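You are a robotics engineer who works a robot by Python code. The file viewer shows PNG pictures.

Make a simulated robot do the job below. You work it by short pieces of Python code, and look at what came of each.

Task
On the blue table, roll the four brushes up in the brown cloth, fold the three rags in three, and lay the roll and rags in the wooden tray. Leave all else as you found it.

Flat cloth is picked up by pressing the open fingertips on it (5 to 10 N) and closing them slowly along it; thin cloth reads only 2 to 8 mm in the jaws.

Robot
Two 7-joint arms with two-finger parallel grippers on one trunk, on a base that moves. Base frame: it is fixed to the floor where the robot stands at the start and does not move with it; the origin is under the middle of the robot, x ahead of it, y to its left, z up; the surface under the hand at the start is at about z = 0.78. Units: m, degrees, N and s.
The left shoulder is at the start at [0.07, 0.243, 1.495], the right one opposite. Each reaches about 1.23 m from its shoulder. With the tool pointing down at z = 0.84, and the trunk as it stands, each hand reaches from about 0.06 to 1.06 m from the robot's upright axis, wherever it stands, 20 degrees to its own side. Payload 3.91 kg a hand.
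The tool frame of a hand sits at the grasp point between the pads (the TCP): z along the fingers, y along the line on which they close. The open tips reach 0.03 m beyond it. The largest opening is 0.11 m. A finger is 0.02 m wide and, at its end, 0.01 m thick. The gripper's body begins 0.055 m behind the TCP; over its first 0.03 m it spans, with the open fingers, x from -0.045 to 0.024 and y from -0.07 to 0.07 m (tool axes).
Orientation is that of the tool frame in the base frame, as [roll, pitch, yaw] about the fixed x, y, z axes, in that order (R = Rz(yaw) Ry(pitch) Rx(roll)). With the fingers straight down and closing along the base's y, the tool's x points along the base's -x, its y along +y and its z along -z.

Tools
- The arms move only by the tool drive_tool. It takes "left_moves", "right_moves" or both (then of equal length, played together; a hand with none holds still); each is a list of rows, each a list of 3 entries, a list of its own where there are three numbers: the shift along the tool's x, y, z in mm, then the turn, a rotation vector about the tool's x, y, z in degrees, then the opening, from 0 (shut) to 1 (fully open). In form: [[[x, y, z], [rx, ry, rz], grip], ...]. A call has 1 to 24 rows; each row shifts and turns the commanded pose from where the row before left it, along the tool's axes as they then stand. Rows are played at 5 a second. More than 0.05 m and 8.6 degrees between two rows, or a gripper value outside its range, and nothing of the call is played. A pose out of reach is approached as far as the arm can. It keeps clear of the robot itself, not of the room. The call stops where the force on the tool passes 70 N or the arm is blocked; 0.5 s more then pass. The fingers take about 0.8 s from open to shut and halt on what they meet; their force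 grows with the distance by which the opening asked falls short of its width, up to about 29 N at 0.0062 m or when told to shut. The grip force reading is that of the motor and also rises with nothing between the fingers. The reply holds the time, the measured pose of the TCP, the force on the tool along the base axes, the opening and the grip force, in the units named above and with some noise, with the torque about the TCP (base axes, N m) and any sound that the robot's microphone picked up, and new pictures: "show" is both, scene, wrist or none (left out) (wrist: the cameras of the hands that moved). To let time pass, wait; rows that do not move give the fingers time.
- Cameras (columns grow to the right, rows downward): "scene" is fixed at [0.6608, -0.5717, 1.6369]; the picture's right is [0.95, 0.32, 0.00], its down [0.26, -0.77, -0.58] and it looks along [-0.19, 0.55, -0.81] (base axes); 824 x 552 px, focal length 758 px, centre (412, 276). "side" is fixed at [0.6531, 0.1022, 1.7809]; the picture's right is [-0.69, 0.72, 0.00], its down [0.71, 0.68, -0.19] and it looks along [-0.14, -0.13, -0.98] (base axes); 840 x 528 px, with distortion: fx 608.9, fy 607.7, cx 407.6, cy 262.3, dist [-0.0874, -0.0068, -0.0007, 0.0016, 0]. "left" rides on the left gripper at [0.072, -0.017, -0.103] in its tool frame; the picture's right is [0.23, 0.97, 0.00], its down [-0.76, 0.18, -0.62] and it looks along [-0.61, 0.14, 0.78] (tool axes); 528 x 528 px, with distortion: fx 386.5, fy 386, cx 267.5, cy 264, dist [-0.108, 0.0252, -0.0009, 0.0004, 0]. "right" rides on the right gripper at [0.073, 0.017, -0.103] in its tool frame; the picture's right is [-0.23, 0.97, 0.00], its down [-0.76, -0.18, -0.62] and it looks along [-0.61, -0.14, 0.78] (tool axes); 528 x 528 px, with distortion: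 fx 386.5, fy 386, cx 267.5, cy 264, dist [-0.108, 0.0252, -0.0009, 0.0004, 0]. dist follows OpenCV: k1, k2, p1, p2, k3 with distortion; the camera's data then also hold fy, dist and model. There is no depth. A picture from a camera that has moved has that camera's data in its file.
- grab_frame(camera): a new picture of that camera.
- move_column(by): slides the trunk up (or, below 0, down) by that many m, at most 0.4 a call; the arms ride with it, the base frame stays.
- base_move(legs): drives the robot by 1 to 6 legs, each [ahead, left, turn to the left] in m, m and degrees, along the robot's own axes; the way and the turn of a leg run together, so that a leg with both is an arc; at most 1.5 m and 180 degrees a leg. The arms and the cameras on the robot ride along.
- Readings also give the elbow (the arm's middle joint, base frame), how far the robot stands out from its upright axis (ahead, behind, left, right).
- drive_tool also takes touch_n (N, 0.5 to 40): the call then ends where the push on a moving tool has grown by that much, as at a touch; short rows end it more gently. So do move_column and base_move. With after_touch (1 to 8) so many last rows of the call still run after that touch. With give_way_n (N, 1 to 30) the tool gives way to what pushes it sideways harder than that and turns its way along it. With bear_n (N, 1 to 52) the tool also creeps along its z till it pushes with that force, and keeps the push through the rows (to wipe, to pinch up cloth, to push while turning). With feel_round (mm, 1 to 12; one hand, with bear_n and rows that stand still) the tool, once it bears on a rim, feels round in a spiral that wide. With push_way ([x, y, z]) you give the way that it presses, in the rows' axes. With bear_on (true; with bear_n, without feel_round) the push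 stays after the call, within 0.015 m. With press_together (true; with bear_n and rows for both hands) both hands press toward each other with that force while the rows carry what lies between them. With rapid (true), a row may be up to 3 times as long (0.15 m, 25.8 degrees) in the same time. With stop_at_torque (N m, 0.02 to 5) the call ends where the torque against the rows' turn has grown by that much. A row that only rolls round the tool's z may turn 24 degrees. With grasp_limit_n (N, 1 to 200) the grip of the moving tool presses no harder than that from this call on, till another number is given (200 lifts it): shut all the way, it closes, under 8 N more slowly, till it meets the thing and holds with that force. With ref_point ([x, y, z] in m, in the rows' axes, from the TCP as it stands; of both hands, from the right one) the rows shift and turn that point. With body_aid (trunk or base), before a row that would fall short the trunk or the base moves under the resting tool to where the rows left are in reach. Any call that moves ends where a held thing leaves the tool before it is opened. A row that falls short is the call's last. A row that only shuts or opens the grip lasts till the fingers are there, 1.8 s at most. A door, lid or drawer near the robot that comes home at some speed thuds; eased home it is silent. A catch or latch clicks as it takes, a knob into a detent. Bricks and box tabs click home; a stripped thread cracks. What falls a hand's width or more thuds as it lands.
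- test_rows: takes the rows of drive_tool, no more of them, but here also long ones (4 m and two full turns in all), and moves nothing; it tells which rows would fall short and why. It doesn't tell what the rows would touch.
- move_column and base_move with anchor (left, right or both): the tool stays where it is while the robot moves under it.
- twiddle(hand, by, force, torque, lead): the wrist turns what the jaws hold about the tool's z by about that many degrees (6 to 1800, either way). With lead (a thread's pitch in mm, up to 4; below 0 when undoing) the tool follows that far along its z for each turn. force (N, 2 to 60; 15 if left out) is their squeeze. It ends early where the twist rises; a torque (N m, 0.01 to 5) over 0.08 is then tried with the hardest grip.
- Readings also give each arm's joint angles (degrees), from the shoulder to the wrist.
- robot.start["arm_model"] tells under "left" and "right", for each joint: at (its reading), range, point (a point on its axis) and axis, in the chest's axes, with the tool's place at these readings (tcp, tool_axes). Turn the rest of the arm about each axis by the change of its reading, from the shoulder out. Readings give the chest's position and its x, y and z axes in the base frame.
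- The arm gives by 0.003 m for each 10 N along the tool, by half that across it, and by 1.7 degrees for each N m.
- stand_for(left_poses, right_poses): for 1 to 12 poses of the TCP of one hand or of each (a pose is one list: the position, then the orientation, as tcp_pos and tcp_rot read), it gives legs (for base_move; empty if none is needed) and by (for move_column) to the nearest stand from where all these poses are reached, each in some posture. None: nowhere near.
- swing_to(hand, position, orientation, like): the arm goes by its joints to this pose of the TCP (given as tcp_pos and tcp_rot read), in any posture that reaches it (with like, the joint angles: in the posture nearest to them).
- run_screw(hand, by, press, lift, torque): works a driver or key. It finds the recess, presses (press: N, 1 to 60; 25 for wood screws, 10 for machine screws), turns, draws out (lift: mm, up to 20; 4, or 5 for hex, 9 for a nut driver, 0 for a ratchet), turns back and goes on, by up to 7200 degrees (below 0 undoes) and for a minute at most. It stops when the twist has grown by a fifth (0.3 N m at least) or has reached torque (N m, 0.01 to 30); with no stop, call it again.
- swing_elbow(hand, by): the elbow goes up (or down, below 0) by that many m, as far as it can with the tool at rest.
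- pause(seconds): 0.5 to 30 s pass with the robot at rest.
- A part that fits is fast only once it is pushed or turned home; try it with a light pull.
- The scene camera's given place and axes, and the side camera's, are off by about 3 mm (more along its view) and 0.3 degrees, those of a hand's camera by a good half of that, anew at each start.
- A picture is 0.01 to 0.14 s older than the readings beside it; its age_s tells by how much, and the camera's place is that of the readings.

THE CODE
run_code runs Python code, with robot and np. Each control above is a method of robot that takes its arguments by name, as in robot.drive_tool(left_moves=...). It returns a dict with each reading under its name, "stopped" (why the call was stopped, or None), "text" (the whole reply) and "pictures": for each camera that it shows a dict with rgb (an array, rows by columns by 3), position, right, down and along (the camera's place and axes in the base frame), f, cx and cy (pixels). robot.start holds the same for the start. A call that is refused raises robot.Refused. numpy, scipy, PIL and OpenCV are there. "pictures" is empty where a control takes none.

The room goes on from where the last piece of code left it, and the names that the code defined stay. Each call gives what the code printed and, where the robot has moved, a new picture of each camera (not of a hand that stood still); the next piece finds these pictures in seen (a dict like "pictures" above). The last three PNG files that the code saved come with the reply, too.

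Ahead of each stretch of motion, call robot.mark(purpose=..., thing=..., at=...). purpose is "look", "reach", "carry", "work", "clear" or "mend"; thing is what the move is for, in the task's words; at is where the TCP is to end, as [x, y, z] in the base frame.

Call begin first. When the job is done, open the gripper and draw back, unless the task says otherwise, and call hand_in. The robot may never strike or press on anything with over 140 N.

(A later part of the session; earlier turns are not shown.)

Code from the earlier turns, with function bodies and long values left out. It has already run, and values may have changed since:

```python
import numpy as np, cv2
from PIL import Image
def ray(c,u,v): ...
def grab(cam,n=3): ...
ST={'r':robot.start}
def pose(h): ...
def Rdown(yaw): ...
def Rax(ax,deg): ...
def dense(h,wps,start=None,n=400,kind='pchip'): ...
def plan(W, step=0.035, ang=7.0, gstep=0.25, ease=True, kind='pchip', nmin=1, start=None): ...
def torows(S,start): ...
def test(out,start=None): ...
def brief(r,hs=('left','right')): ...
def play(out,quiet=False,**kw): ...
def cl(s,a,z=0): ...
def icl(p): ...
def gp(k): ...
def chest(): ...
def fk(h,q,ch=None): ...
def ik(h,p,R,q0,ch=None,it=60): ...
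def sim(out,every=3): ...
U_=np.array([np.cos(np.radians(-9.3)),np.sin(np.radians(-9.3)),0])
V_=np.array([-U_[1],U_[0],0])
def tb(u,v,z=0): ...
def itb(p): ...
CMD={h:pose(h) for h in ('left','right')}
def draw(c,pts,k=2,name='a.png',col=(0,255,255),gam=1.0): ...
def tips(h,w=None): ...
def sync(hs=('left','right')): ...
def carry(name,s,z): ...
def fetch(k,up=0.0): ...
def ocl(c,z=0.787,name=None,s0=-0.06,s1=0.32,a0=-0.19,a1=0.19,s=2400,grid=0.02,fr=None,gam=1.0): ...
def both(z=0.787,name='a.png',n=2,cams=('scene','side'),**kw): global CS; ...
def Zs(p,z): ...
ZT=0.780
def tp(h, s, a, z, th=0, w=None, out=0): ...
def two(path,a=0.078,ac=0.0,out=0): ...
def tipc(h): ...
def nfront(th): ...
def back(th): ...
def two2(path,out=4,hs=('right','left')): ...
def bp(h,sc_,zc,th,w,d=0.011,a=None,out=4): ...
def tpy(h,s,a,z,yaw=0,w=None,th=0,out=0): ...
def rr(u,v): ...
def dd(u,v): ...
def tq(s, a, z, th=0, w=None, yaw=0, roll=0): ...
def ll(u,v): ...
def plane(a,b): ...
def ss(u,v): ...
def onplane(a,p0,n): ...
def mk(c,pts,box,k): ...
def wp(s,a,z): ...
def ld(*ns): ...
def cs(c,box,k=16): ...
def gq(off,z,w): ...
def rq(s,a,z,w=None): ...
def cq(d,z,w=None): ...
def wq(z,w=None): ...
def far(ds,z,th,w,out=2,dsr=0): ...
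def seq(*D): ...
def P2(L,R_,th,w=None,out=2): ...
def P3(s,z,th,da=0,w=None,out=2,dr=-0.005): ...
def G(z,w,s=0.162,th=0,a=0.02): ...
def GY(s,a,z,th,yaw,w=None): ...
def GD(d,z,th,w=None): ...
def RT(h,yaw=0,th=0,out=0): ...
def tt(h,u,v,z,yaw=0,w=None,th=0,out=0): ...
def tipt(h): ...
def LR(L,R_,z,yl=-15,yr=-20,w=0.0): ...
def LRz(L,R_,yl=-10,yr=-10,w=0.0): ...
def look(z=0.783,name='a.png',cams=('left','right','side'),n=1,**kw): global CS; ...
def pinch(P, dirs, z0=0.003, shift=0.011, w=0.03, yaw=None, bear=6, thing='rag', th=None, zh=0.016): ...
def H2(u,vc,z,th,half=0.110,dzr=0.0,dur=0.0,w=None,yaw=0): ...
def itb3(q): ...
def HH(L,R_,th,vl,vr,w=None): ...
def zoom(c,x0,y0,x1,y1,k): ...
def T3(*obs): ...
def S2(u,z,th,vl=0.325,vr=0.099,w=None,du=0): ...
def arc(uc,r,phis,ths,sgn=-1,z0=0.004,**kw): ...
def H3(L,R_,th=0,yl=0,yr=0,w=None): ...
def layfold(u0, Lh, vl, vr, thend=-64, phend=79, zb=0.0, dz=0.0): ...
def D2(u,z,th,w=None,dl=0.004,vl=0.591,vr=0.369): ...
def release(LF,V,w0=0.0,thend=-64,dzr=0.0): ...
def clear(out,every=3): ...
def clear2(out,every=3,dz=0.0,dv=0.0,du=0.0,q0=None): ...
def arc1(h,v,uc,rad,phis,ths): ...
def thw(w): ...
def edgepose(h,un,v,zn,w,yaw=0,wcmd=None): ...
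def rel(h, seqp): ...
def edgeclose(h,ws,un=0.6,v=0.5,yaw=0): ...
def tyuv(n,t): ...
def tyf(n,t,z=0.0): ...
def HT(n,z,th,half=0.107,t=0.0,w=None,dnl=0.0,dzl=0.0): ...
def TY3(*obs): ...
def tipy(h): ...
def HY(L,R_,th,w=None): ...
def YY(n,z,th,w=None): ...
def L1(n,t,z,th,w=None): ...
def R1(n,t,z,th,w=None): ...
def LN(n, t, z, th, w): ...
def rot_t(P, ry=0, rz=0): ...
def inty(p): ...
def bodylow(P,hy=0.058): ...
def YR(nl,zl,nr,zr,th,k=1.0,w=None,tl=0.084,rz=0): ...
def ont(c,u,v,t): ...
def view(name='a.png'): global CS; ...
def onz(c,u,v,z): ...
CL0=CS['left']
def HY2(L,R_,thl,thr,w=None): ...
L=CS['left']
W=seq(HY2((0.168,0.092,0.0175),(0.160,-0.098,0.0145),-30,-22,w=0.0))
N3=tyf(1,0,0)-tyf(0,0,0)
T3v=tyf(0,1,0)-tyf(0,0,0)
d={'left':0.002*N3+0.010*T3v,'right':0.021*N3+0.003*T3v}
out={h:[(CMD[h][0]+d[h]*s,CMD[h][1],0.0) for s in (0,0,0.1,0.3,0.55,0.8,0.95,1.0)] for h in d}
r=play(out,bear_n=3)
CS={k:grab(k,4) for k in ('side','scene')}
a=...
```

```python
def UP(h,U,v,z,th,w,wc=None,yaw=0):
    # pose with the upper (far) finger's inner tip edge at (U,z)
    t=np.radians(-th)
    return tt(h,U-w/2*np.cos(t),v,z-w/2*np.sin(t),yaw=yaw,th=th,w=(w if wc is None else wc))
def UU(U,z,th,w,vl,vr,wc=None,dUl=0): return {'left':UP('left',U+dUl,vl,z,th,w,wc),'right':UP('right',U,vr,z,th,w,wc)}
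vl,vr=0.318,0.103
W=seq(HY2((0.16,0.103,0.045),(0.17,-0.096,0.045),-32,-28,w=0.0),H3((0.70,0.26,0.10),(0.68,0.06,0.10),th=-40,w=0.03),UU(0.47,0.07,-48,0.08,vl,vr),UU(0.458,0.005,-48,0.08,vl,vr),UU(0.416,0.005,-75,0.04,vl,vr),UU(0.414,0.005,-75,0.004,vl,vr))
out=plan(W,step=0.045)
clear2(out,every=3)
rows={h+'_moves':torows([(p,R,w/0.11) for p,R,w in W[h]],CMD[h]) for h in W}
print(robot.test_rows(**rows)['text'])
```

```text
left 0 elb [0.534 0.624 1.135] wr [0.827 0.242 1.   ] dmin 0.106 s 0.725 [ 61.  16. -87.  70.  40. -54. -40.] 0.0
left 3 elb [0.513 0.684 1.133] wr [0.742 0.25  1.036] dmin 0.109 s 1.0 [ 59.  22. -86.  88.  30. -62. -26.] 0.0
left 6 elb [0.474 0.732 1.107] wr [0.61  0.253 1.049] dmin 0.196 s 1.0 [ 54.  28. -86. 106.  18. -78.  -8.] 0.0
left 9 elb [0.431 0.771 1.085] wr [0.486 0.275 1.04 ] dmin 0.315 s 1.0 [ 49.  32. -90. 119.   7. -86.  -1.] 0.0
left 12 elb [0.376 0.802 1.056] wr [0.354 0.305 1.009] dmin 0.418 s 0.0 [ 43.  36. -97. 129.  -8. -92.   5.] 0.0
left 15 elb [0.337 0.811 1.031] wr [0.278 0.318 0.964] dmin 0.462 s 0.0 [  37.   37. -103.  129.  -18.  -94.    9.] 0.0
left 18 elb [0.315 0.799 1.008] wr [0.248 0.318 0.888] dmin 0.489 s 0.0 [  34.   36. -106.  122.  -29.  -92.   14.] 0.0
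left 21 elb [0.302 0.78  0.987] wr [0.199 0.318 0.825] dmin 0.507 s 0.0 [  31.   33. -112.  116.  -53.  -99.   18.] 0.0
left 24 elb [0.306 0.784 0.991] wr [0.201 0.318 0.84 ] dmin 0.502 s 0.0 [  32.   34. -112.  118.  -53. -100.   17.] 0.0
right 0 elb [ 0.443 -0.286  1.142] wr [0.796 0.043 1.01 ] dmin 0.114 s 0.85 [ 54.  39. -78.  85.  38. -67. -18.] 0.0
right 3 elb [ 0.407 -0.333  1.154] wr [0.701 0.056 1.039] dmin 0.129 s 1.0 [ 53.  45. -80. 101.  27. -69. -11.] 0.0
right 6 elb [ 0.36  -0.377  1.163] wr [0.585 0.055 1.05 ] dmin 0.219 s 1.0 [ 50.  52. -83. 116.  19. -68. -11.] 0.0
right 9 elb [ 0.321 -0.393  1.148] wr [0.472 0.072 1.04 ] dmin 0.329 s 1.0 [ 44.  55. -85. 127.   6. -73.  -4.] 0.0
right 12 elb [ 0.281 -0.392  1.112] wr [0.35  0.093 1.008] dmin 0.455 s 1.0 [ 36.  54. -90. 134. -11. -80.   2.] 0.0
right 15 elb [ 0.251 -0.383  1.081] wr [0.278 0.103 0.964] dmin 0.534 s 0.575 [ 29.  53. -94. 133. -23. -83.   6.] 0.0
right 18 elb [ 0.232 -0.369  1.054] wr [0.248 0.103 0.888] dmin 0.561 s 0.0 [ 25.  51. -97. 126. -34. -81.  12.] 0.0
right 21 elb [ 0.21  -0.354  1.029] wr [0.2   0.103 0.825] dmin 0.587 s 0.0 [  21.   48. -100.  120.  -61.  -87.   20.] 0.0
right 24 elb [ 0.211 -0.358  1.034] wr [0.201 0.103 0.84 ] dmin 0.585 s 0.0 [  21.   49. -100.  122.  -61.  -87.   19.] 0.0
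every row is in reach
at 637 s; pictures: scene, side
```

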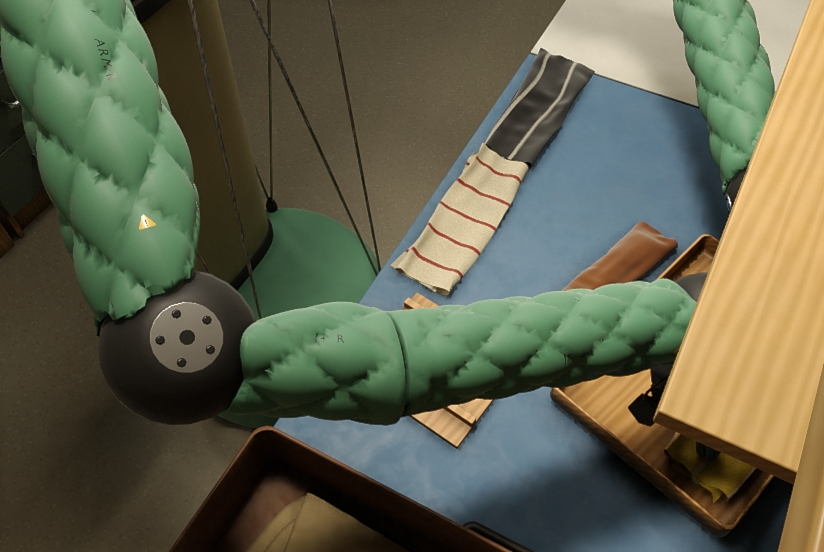

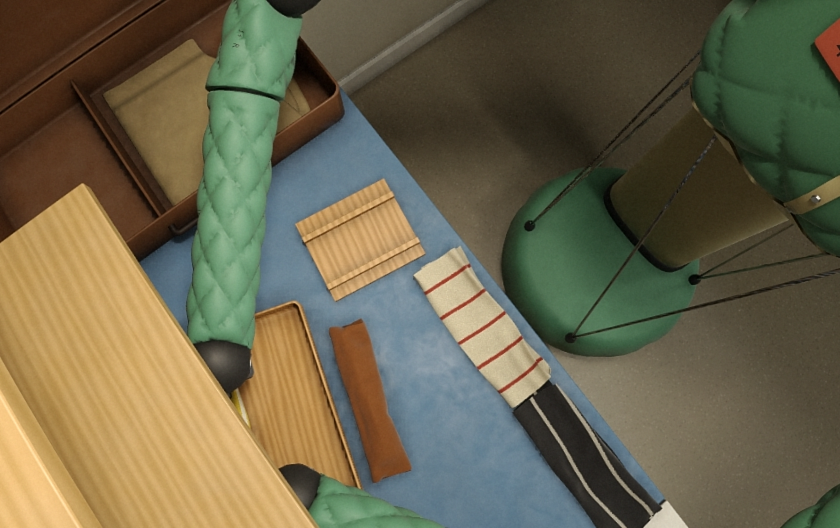

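```python
W=seq(HY2((0.162,0.103,0.04),(0.172,-0.096,0.04),-32,-26,w=0.0),H3((0.74,0.255,0.085),(0.72,0.055,0.085),th=-38,w=0.02),UU(0.52,0.115,-46,0.07,0.31,0.098),UU(0.462,0.085,-48,0.08,vl,vr),UU(0.458,0.045,-48,0.08,vl,vr))
out=plan(W,step=0.04)
print(len(out['left']))
clear2({h:out[h][:7] for h in out},every=2)
robot.mark(purpose='reach',thing='beige rag',at=list(W['left'][-1][0]))
r=play(out)
CS={k:grab(k,2) for k in ('left','right','scene','side')}
Image.fromarray(np.hstack([zoom(CS['left'],60,20,500,340,2),zoom(CS['right'],30,20,470,340,2)])).save('a.png')
```

```text
17
left 0 elb [0.533 0.626 1.135] wr [0.825 0.242 1.002] dmin 0.105 s 0.725 [ 61.  16. -87.  71.  40. -54. -40.] 0.0
left 2 elb [0.518 0.671 1.132] wr [0.764 0.248 1.025] dmin 0.11 s 0.925 [ 59.  21. -86.  83.  32. -60. -28.] 0.0
left 4 elb [0.491 0.708 1.115] wr [0.673 0.248 1.037] dmin 0.15 s 1.0 [ 56.  25. -86.  97.  23. -72. -14.] 0.0
left 6 elb [0.463 0.74  1.099] wr [0.587 0.259 1.038] dmin 0.222 s 1.0 [ 53.  29. -87. 108.  16. -80.  -6.] 0.0
right 0 elb [ 0.443 -0.287  1.143] wr [0.796 0.042 1.013] dmin 0.111 s 0.875 [ 55.  39. -78.  86.  39. -67. -18.] 0.0
right 2 elb [ 0.417 -0.321  1.151] wr [0.729 0.051 1.032] dmin 0.118 s 1.0 [ 53.  44. -79.  97.  31. -68. -14.] 0.0
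right 4 elb [ 0.382 -0.358  1.159] wr [0.646 0.051 1.039] dmin 0.17 s 1.0 [ 52.  49. -81. 108.  24. -66. -14.] 0.0
right 6 elb [ 0.353 -0.378  1.156] wr [0.569 0.058 1.037] dmin 0.239 s 1.0 [ 48.  52. -83. 117.  16. -67. -11.] 0.0
  err left [ 0.6 -0.5  0.6] 0.14
  err right [ 0.8 -0.5  0.9] 0.37
t 641.1 stopped: None
  left pos [0.4556, 0.2472, 0.8159] rot [132.1, 0.1, 80.7] F [-0.1, 0.8, 0.9] w 0.08 gf 0.0 elb [0.452, 0.746, 1.023] q [35.8, 37.0, -103.7, 127.6, -20.4, -93.2, 10.0]
  right pos [0.421, 0.0351, 0.8162] rot [-132.2, 0.3, -99.2] F [0.3, -0.6, 0.7] w 0.0797 gf 0.0 elb [0.171, -0.413, 1.075] q [26.7, 52.6, -94.1, 131.7, -25.0, -81.3, 7.4]
  > left joints allow a turn about the tool's z of: [220.0, -230.0]
  > right joints allow a turn about the tool's z of: [250.0, -210.0]
at 641 s; pictures: scene, right, left, side, a.png
```

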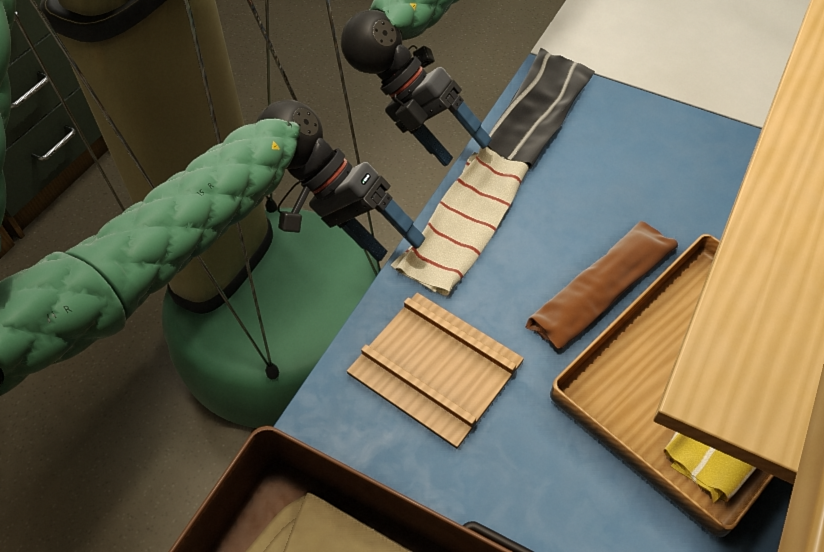

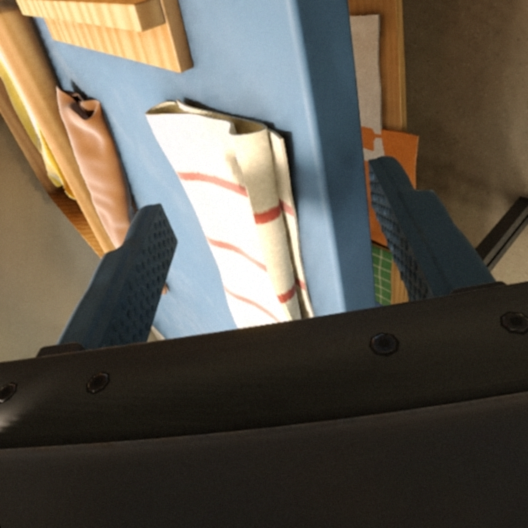

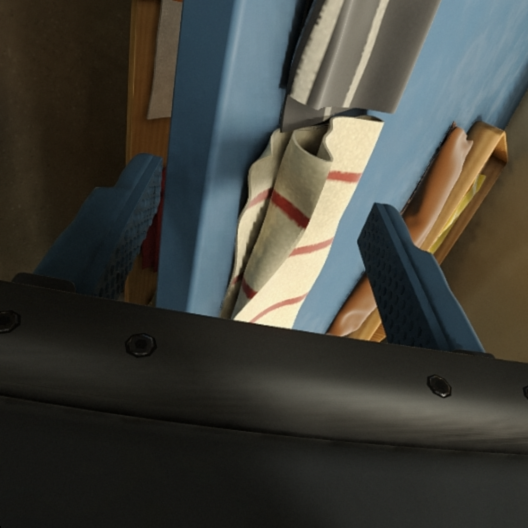

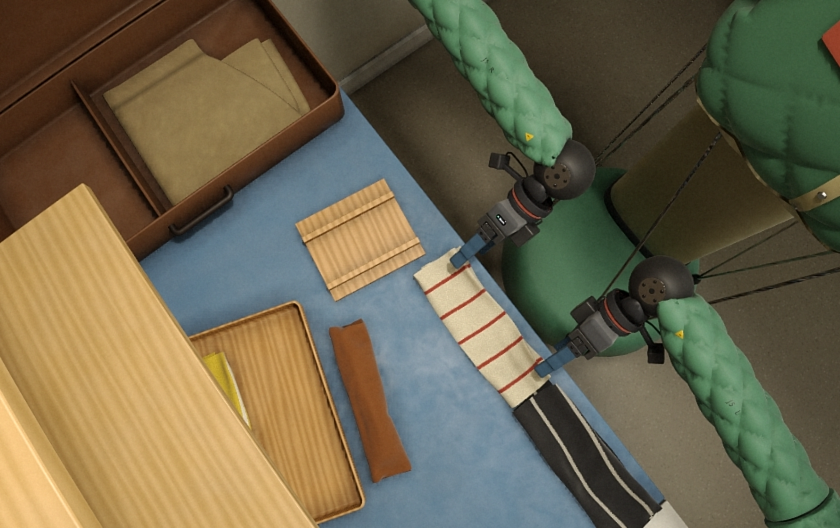

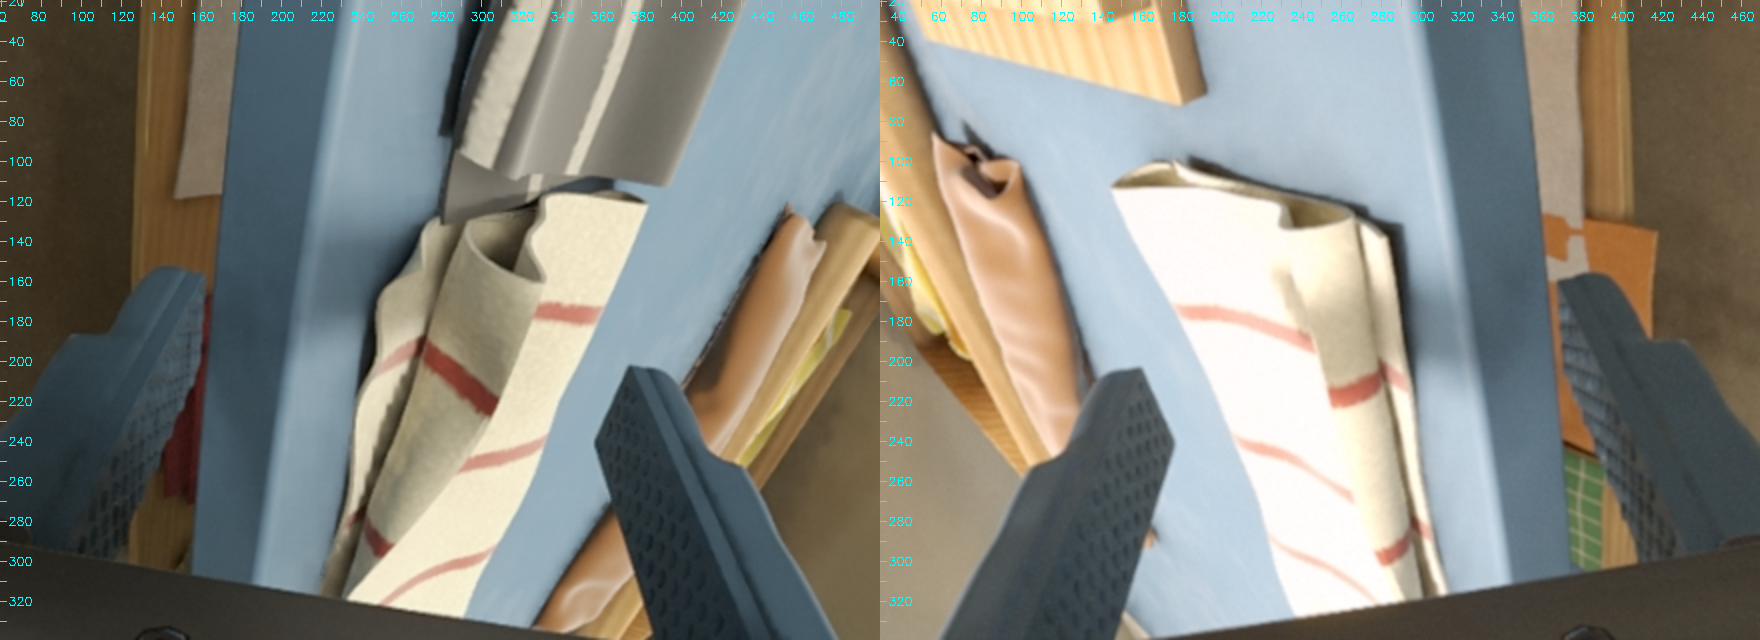

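```python
def onzt(c,u,v,z):
    p,r=ray(c,u,v); s=(ZT+z-p[2])/r[2]; q=p+r*s; return np.array([q@U_,q@V_]).round(4)
def onu(c,u,v,U):
    p,r=ray(c,u,v); s=(U-p@U_)/(r@U_); q=p+r*s; return np.array([q@V_,q[2]-ZT]).round(4)
print([onzt(CS['left'],*p,0) for p in [(227,60),(210,180),(191,310)]],[onzt(CS['right'],*p,0) for p in [(303,60),(322,180),(342,310)]])
print(onu(CS['left'],175,60,0.416),onu(CS['right'],354,60,0.416))
Image.fromarray(np.hstack([ocl(CS[k],0.78,s0=0.38,s1=0.56,a0=a,a1=a+0.2,s=4500,fr=tb,gam=1.3,grid=0.01) for k,a in (('left',0.2),('right',0.02))])).save('a.png')
print(T3((CS['left'],332,160),(CS['scene'],479,147)), tipt('left'),tipt('right'))
```

```text
[array([0.4137, 0.3649]), array([0.415 , 0.3227]), array([0.4156, 0.2525])] [array([0.4154, 0.0557]), array([0.4163, 0.0986]), array([0.4171, 0.1703])]
[ 0.357  -0.0281] [ 0.063  -0.0254]
[0.4443 0.3346 0.0256] [0.4319 0.3175 0.0158] [0.432  0.1028 0.016 ]
at 641 s; pictures: a.png
```

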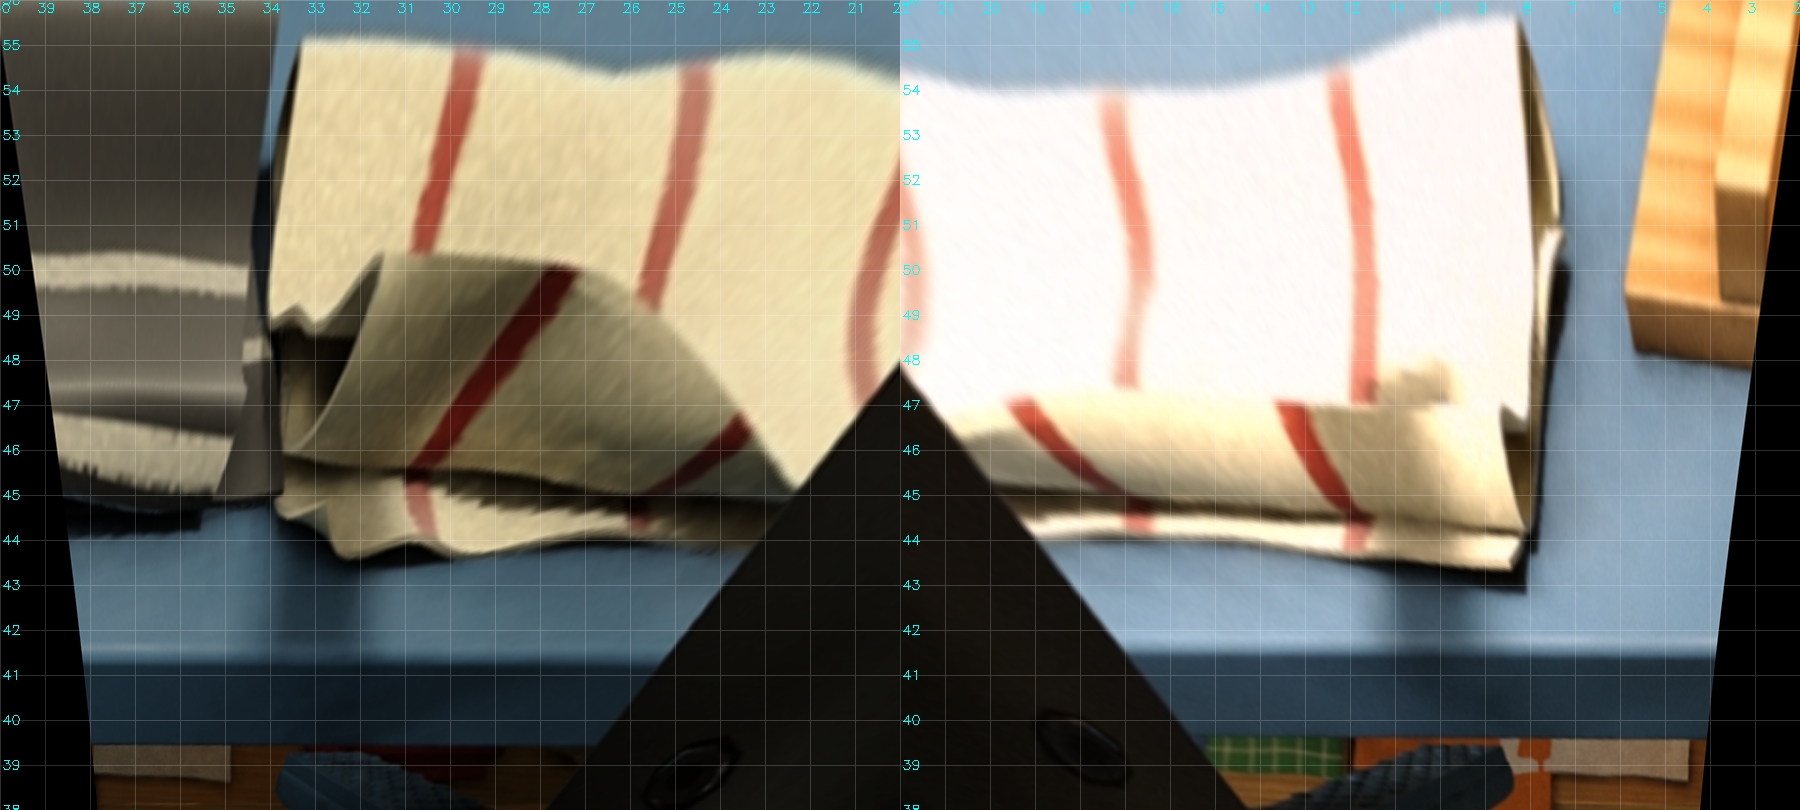

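```python
vl,vr=0.316,0.103
W=seq(UU(0.460,0.02,-48,0.086,vl,vr,dUl=0.005),UU(0.460,0.0035,-48,0.086,vl,vr,dUl=0.005))
robot.mark(purpose='reach',thing='beige rag',at=list(W['left'][-1][0]))
out=plan(W,step=0.012,gstep=0.05)
r=play(out)
def utip(h):
    p,R=pose(h); w=ST['r'][h+'_grip_width']; c=R.apply([0,1,0]); c=c*np.sign(c[2]); q=p+R.apply([0,0,0.03])
    f=lambda a: np.array([a@U_,a@V_,a[2]-ZT]).round(4)
    return f(q+c*w/2),f(q-c*w/2)
print(utip('left'),utip('right'))
def view2(name='a.png'):
    global CS
    CS={k:grab(k,2) for k in ('left','right','scene','side')}
    Image.fromarray(np.hstack([zoom(CS['left'],60,20,500,340,2),zoom(CS['right'],30,20,470,340,2)])).save(name)
view2()
```

```text
err left [ 0.7 -0.4  0.7] 0.22
  err right [0.7 0.2 0.9] 0.0
t 643.0 stopped: None
  left pos [0.4603, 0.2446, 0.7723] rot [132.2, -0.1, 80.7] F [0.0, 0.7, 1.1] w 0.0861 gf 0.0 elb [0.446, 0.739, 1.014] q [34.8, 36.0, -104.4, 122.4, -21.5, -89.8, 12.1]
  right pos [0.4209, 0.0358, 0.7725] rot [-132.0, 0.0, -99.3] F [0.3, -0.5, 1.1] w 0.0858 gf 0.1 elb [0.172, -0.402, 1.061] q [25.7, 50.9, -95.3, 126.6, -27.2, -79.0, 9.8]
  > left joints allow a turn about the tool's z of: [220.0, -230.0]
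  > right joints allow a turn about the tool's z of: [250.0, -220.0]
(array([0.4659, 0.3158, 0.004 ]), array([ 0.408 ,  0.3159, -0.0597])) (array([0.4606, 0.1033, 0.0043]), array([ 0.4032,  0.1033, -0.0595]))
at 643 s; pictures: scene, right, left, side, a.png
```

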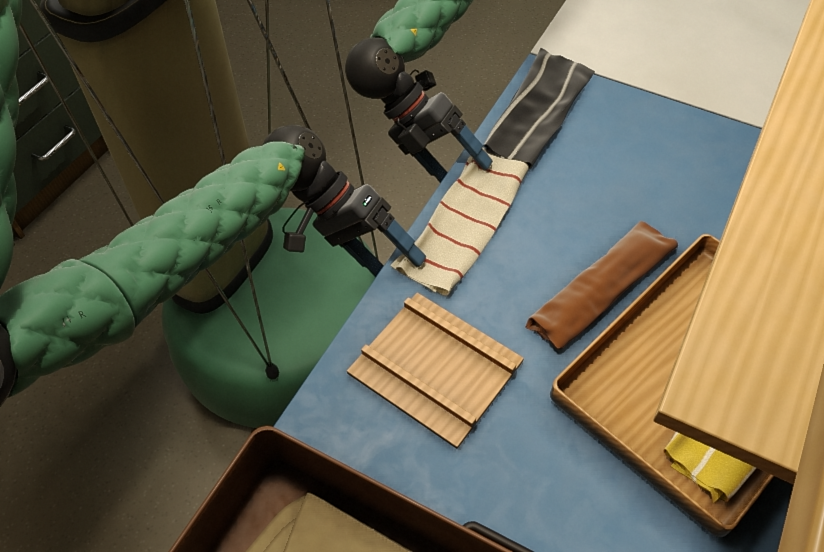

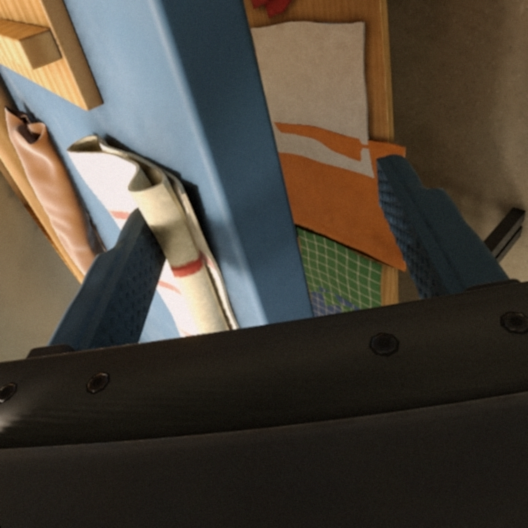

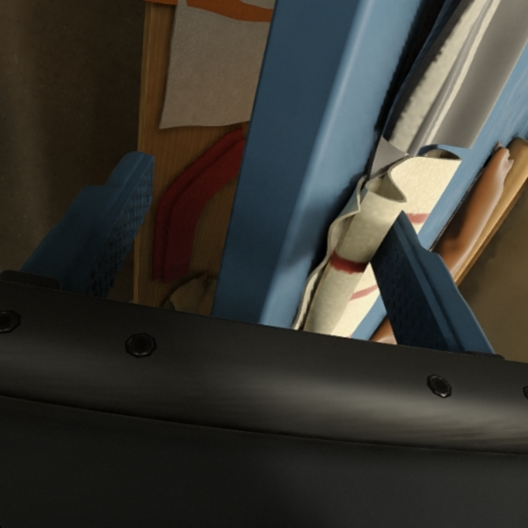

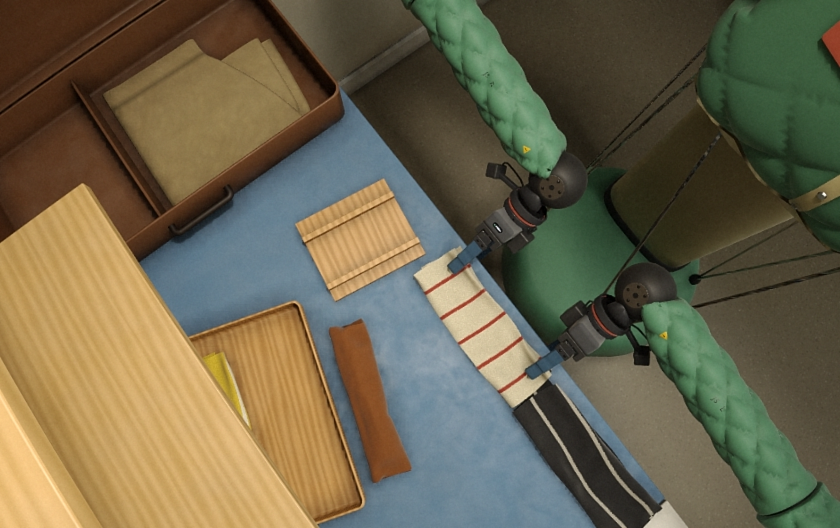

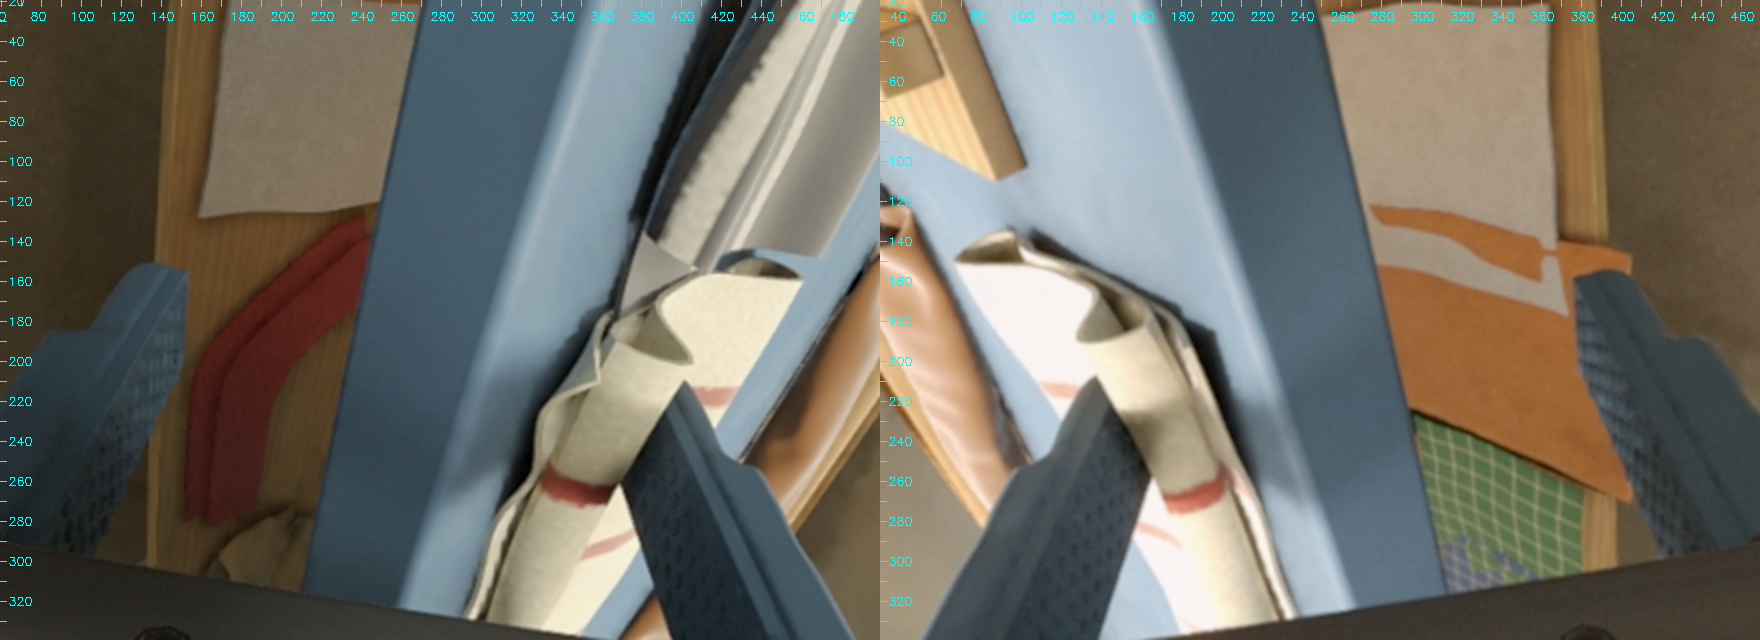

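```python
robot.mark(purpose='work',thing='beige rag',at=list(UU(0.420,0.002,-48,0.086,vl,vr)['left'][0]))
zl=zr=0.0035
for i in range(3):
    F={h:ST['r'][h+'_contact_force'][2] for h in ('left','right')}
    print(F,zl,zr)
    if min(F.values())>2.2: break
    if F['left']<=2.2: zl-=0.0012
    if F['right']<=2.2: zr-=0.0012
    P={'left':UP('left',0.465,vl,zl,-48,0.086),'right':UP('right',0.460,vr,zr,-48,0.086)}
    r=play(plan(seq(P),ease=False),quiet=True)
print({h:ST['r'][h+'_contact_force'] for h in ('left','right')},zl,zr,utip('left'),utip('right'))
P={'left':UP('left',0.4205,vl,zl,-48,0.086),'right':UP('right',0.420,vr,zr,-48,0.086)}
r=play(plan(seq(P),step=0.009))
print(utip('left'),utip('right'))
view2()
```

```text
{'left': 1.1, 'right': 1.1} 0.0035 0.0035
{'left': 3.3, 'right': 2.0} 0.0023 0.0023
{'left': 3.1, 'right': 3.4} 0.0023 0.0011
{'left': [0.5, 0.8, 3.1], 'right': [0.9, -0.4, 3.4]} 0.0023 0.0011 (array([0.4657, 0.3157, 0.0031]), array([ 0.4079,  0.3157, -0.0611])) (array([0.4606, 0.1034, 0.003 ]), array([ 0.4031,  0.1034, -0.0612]))
  err left [ 0.7 -0.9  0.4] 0.0
  err right [0.6 0.5 1.9] 0.2
t 645.9 stopped: None
  left pos [0.4163, 0.2512, 0.7708] rot [132.0, 0.0, 80.7] F [0.7, 0.8, 3.9] w 0.0864 gf 1.6 elb [0.428, 0.741, 1.001] q [32.2, 35.8, -106.5, 124.0, -25.3, -92.8, 12.9]
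  right pos [0.3813, 0.0425, 0.7711] rot [-131.8, 0.0, -99.3] F [0.6, -0.6, 2.5] w 0.0861 gf 0.6 elb [0.155, -0.402, 1.055] q [23.2, 51.2, -97.2, 128.0, -31.1, -81.2, 11.0]
  > left joints allow a turn about the tool's z of: [220.0, -220.0]
  > right joints allow a turn about the tool's z of: [250.0, -210.0]
(array([0.4214, 0.3152, 0.0028]), array([ 0.3636,  0.3152, -0.0614])) (array([0.4205, 0.1036, 0.0032]), array([ 0.3631,  0.1036, -0.061 ]))
at 646 s; pictures: scene, right, left, side, a.png
```

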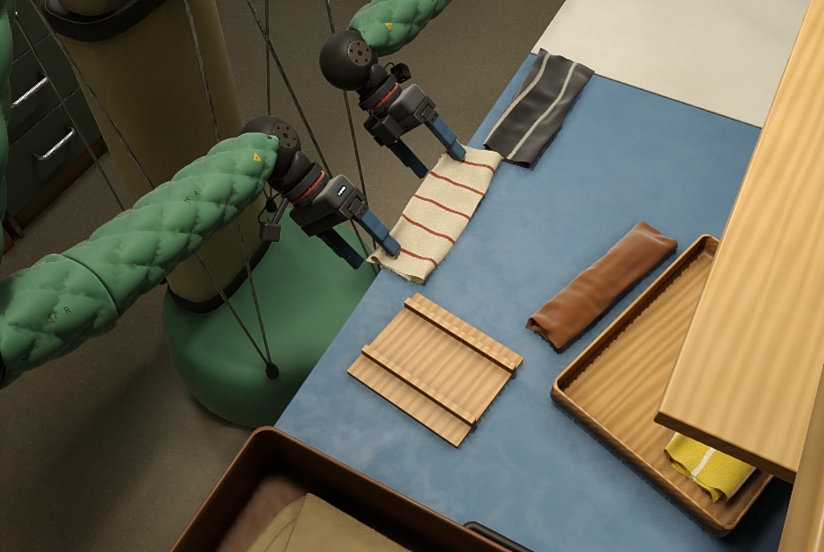

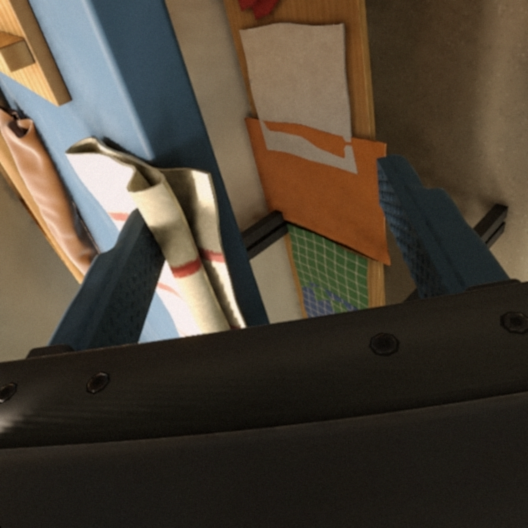

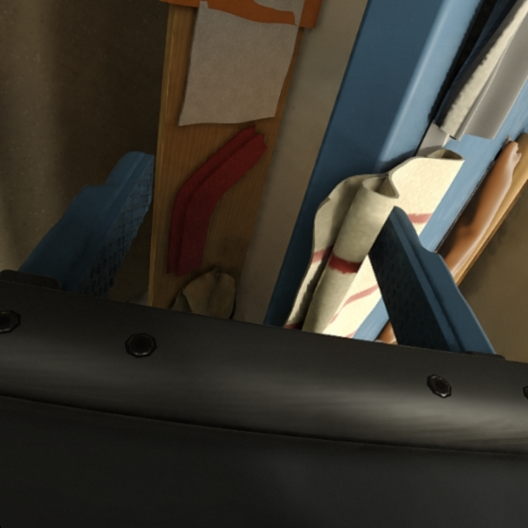

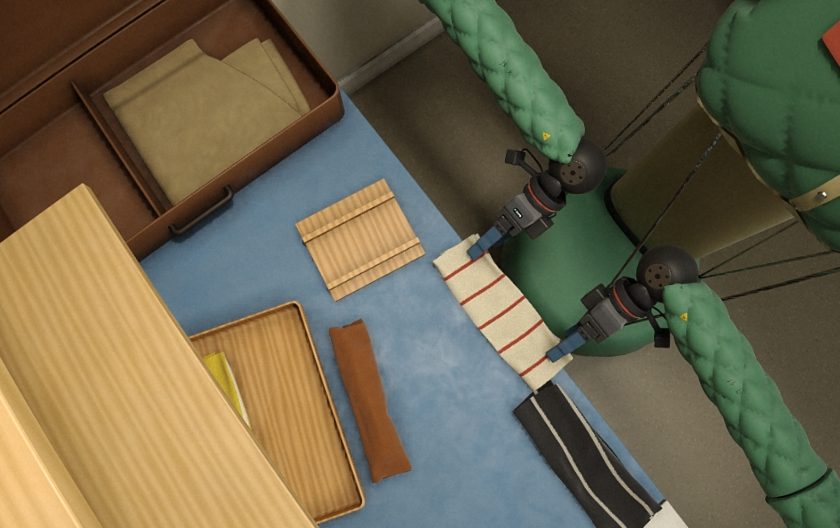

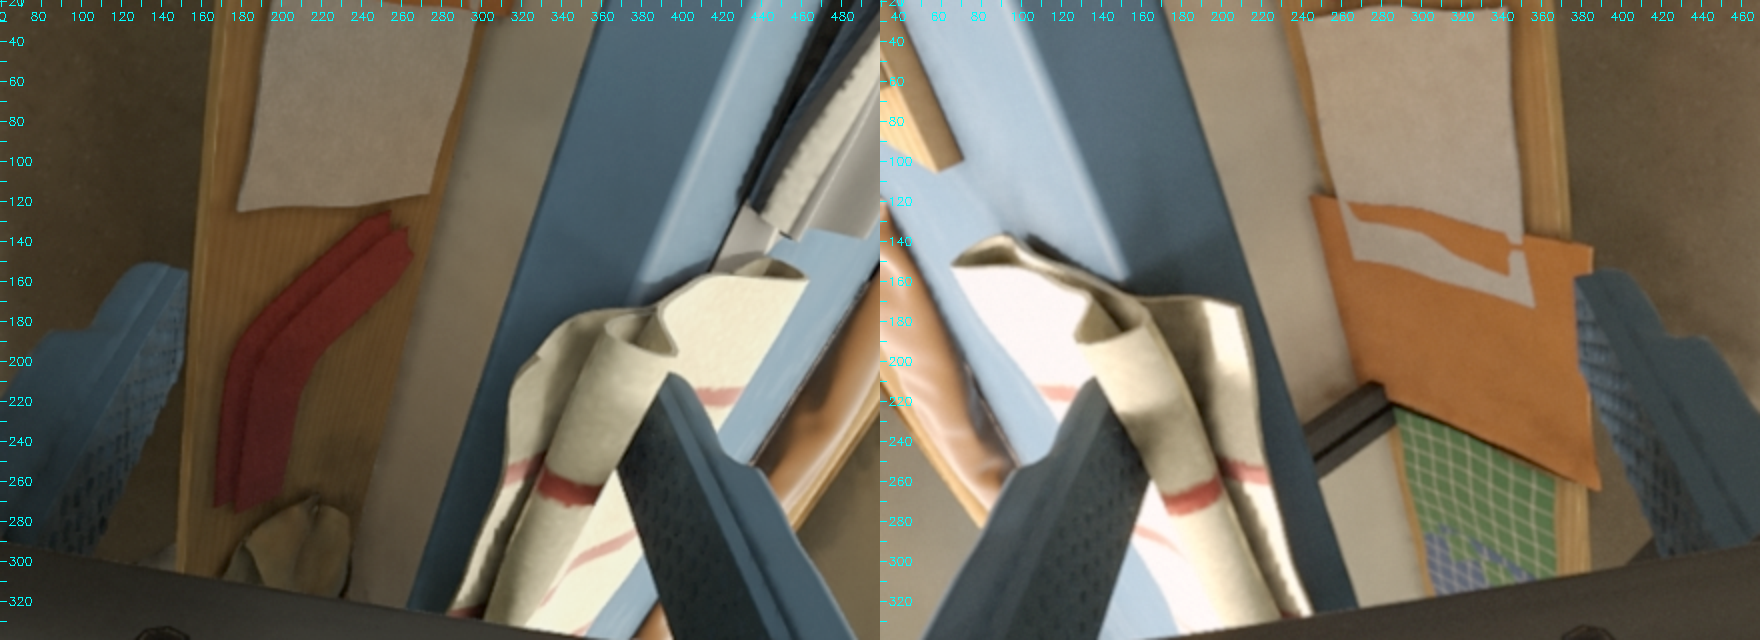

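```python
def P2(Ul,Ur,zl,zr,th,w,wc=None): return {'left':UP('left',Ul,vl,zl,th,w,wc),'right':UP('right',Ur,vr,zr,th,w,wc)}
W=seq(P2(0.4165,0.4165,zl,zr,-48,0.086),P2(0.416,0.416,0.007,0.007,-54,0.075),P2(0.415,0.415,0.008,0.008,-66,0.045),P2(0.4135,0.414,0.007,0.007,-72,0.022))
out=plan(W,step=0.008,ang=4,gstep=0.09)
print(len(out['left']))
robot.mark(purpose='reach',thing='beige rag',at=list(W['left'][-1][0]))
r=play(out)
print(utip('left'),utip('right'))
view2()
```

```text
9
  err left [ 1.3 -0.6  0.4] 0.14
  err right [1.  0.4 1.4] 0.45
t 648.3 stopped: None
  left pos [0.4289, 0.2496, 0.7862] rot [108.1, -0.1, 80.7] F [-0.1, 0.8, 0.7] w 0.02 gf 0.2 elb [0.425, 0.726, 0.989] q [31.8, 33.8, -111.5, 118.7, -50.3, -99.1, 16.4]
  right pos [0.3947, 0.0403, 0.7872] rot [-108.4, 0.0, -99.1] F [0.7, -0.9, 1.3] w 0.0244 gf 0.1 elb [0.146, -0.389, 1.038] q [21.0, 49.4, -99.3, 122.6, -57.6, -86.3, 17.7]
  > left joints allow a turn about the tool's z of: [210.0, -170.0]
  > right joints allow a turn about the tool's z of: [160.0, -210.0]
(array([0.4145, 0.3156, 0.0064]), array([ 0.4083,  0.3157, -0.0126])) (array([0.4153, 0.1037, 0.0093]), array([ 0.4076,  0.1036, -0.0138]))
at 648 s; pictures: scene, right, left, side, a.png
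```

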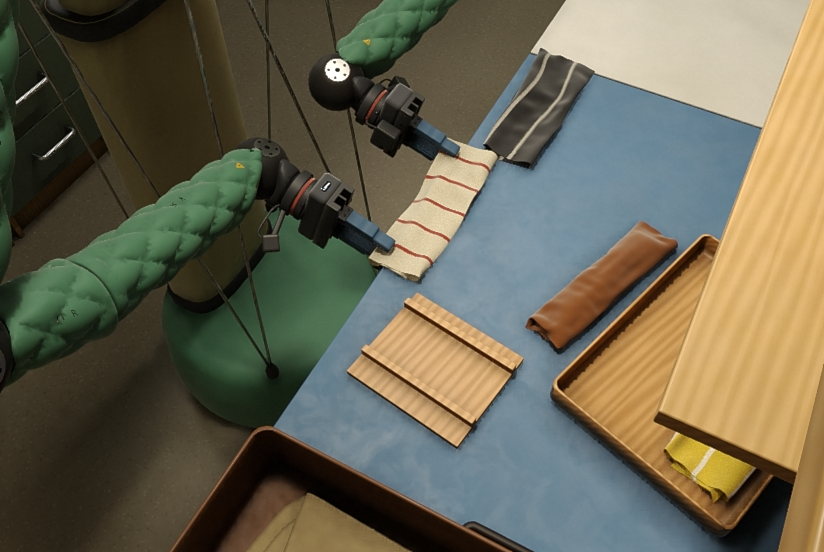

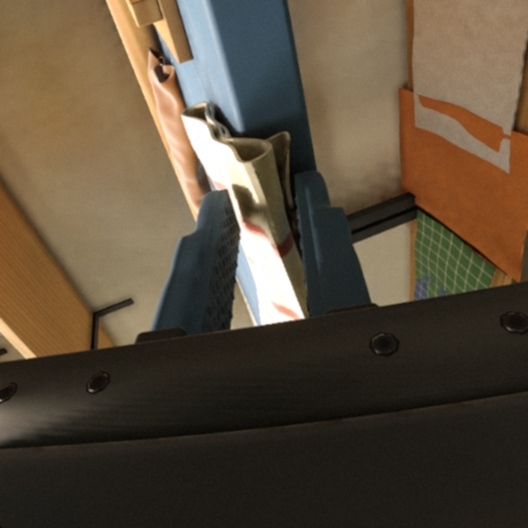

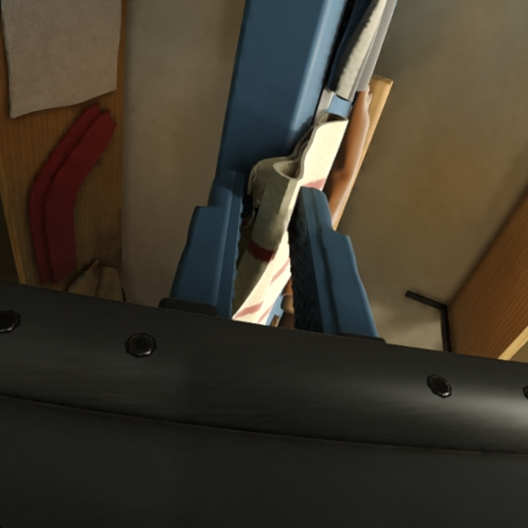

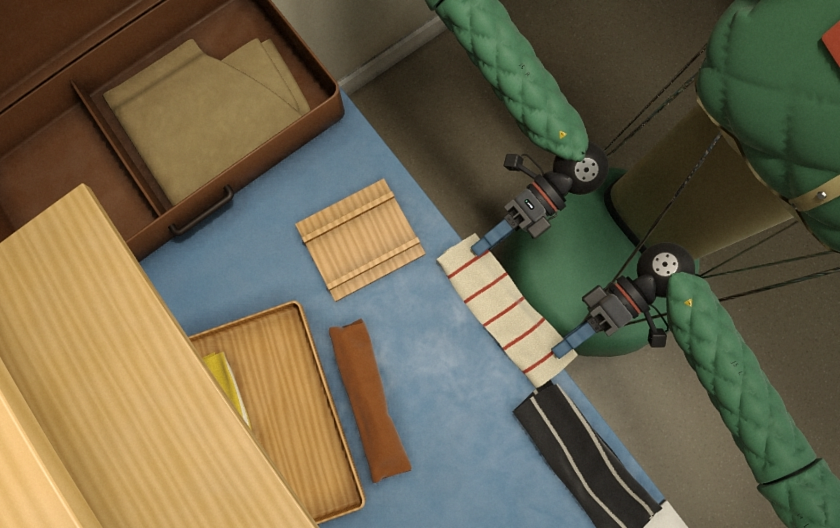

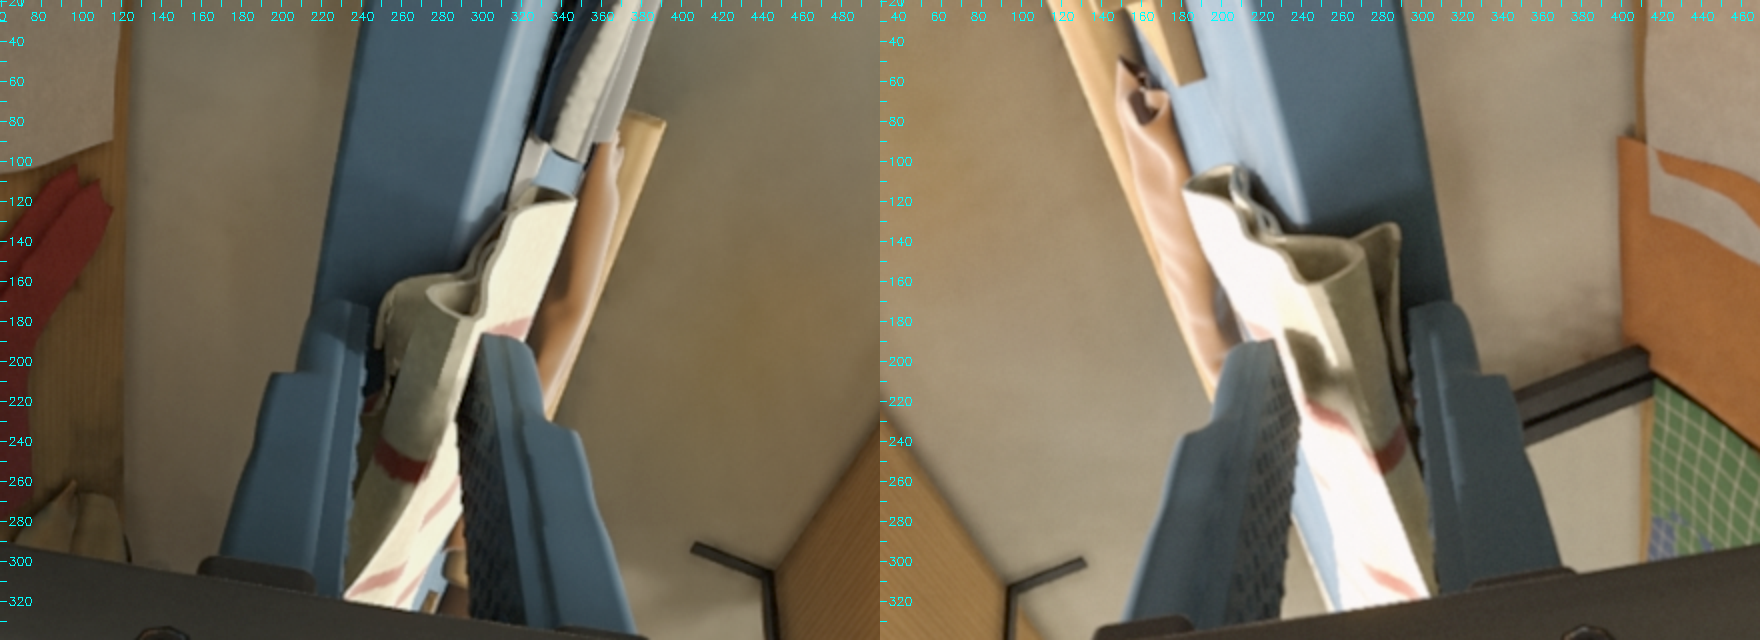

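```python
CS={k:grab(k,6) for k in ('left','right')}
def zz(c,x0,y0,x1,y1,k,g=0.5):
    d=dict(c); d['rgb']=(255*(c['rgb']/255.)**(g/0.7)).astype(np.uint8); return zoom(d,x0,y0,x1,y1,k)
Image.fromarray(np.hstack([zz(CS['left'],200,110,355,300,6),zz(CS['right'],180,100,335,290,6)])).save('a.png')
```

```text
at 648 s; pictures: a.png
```

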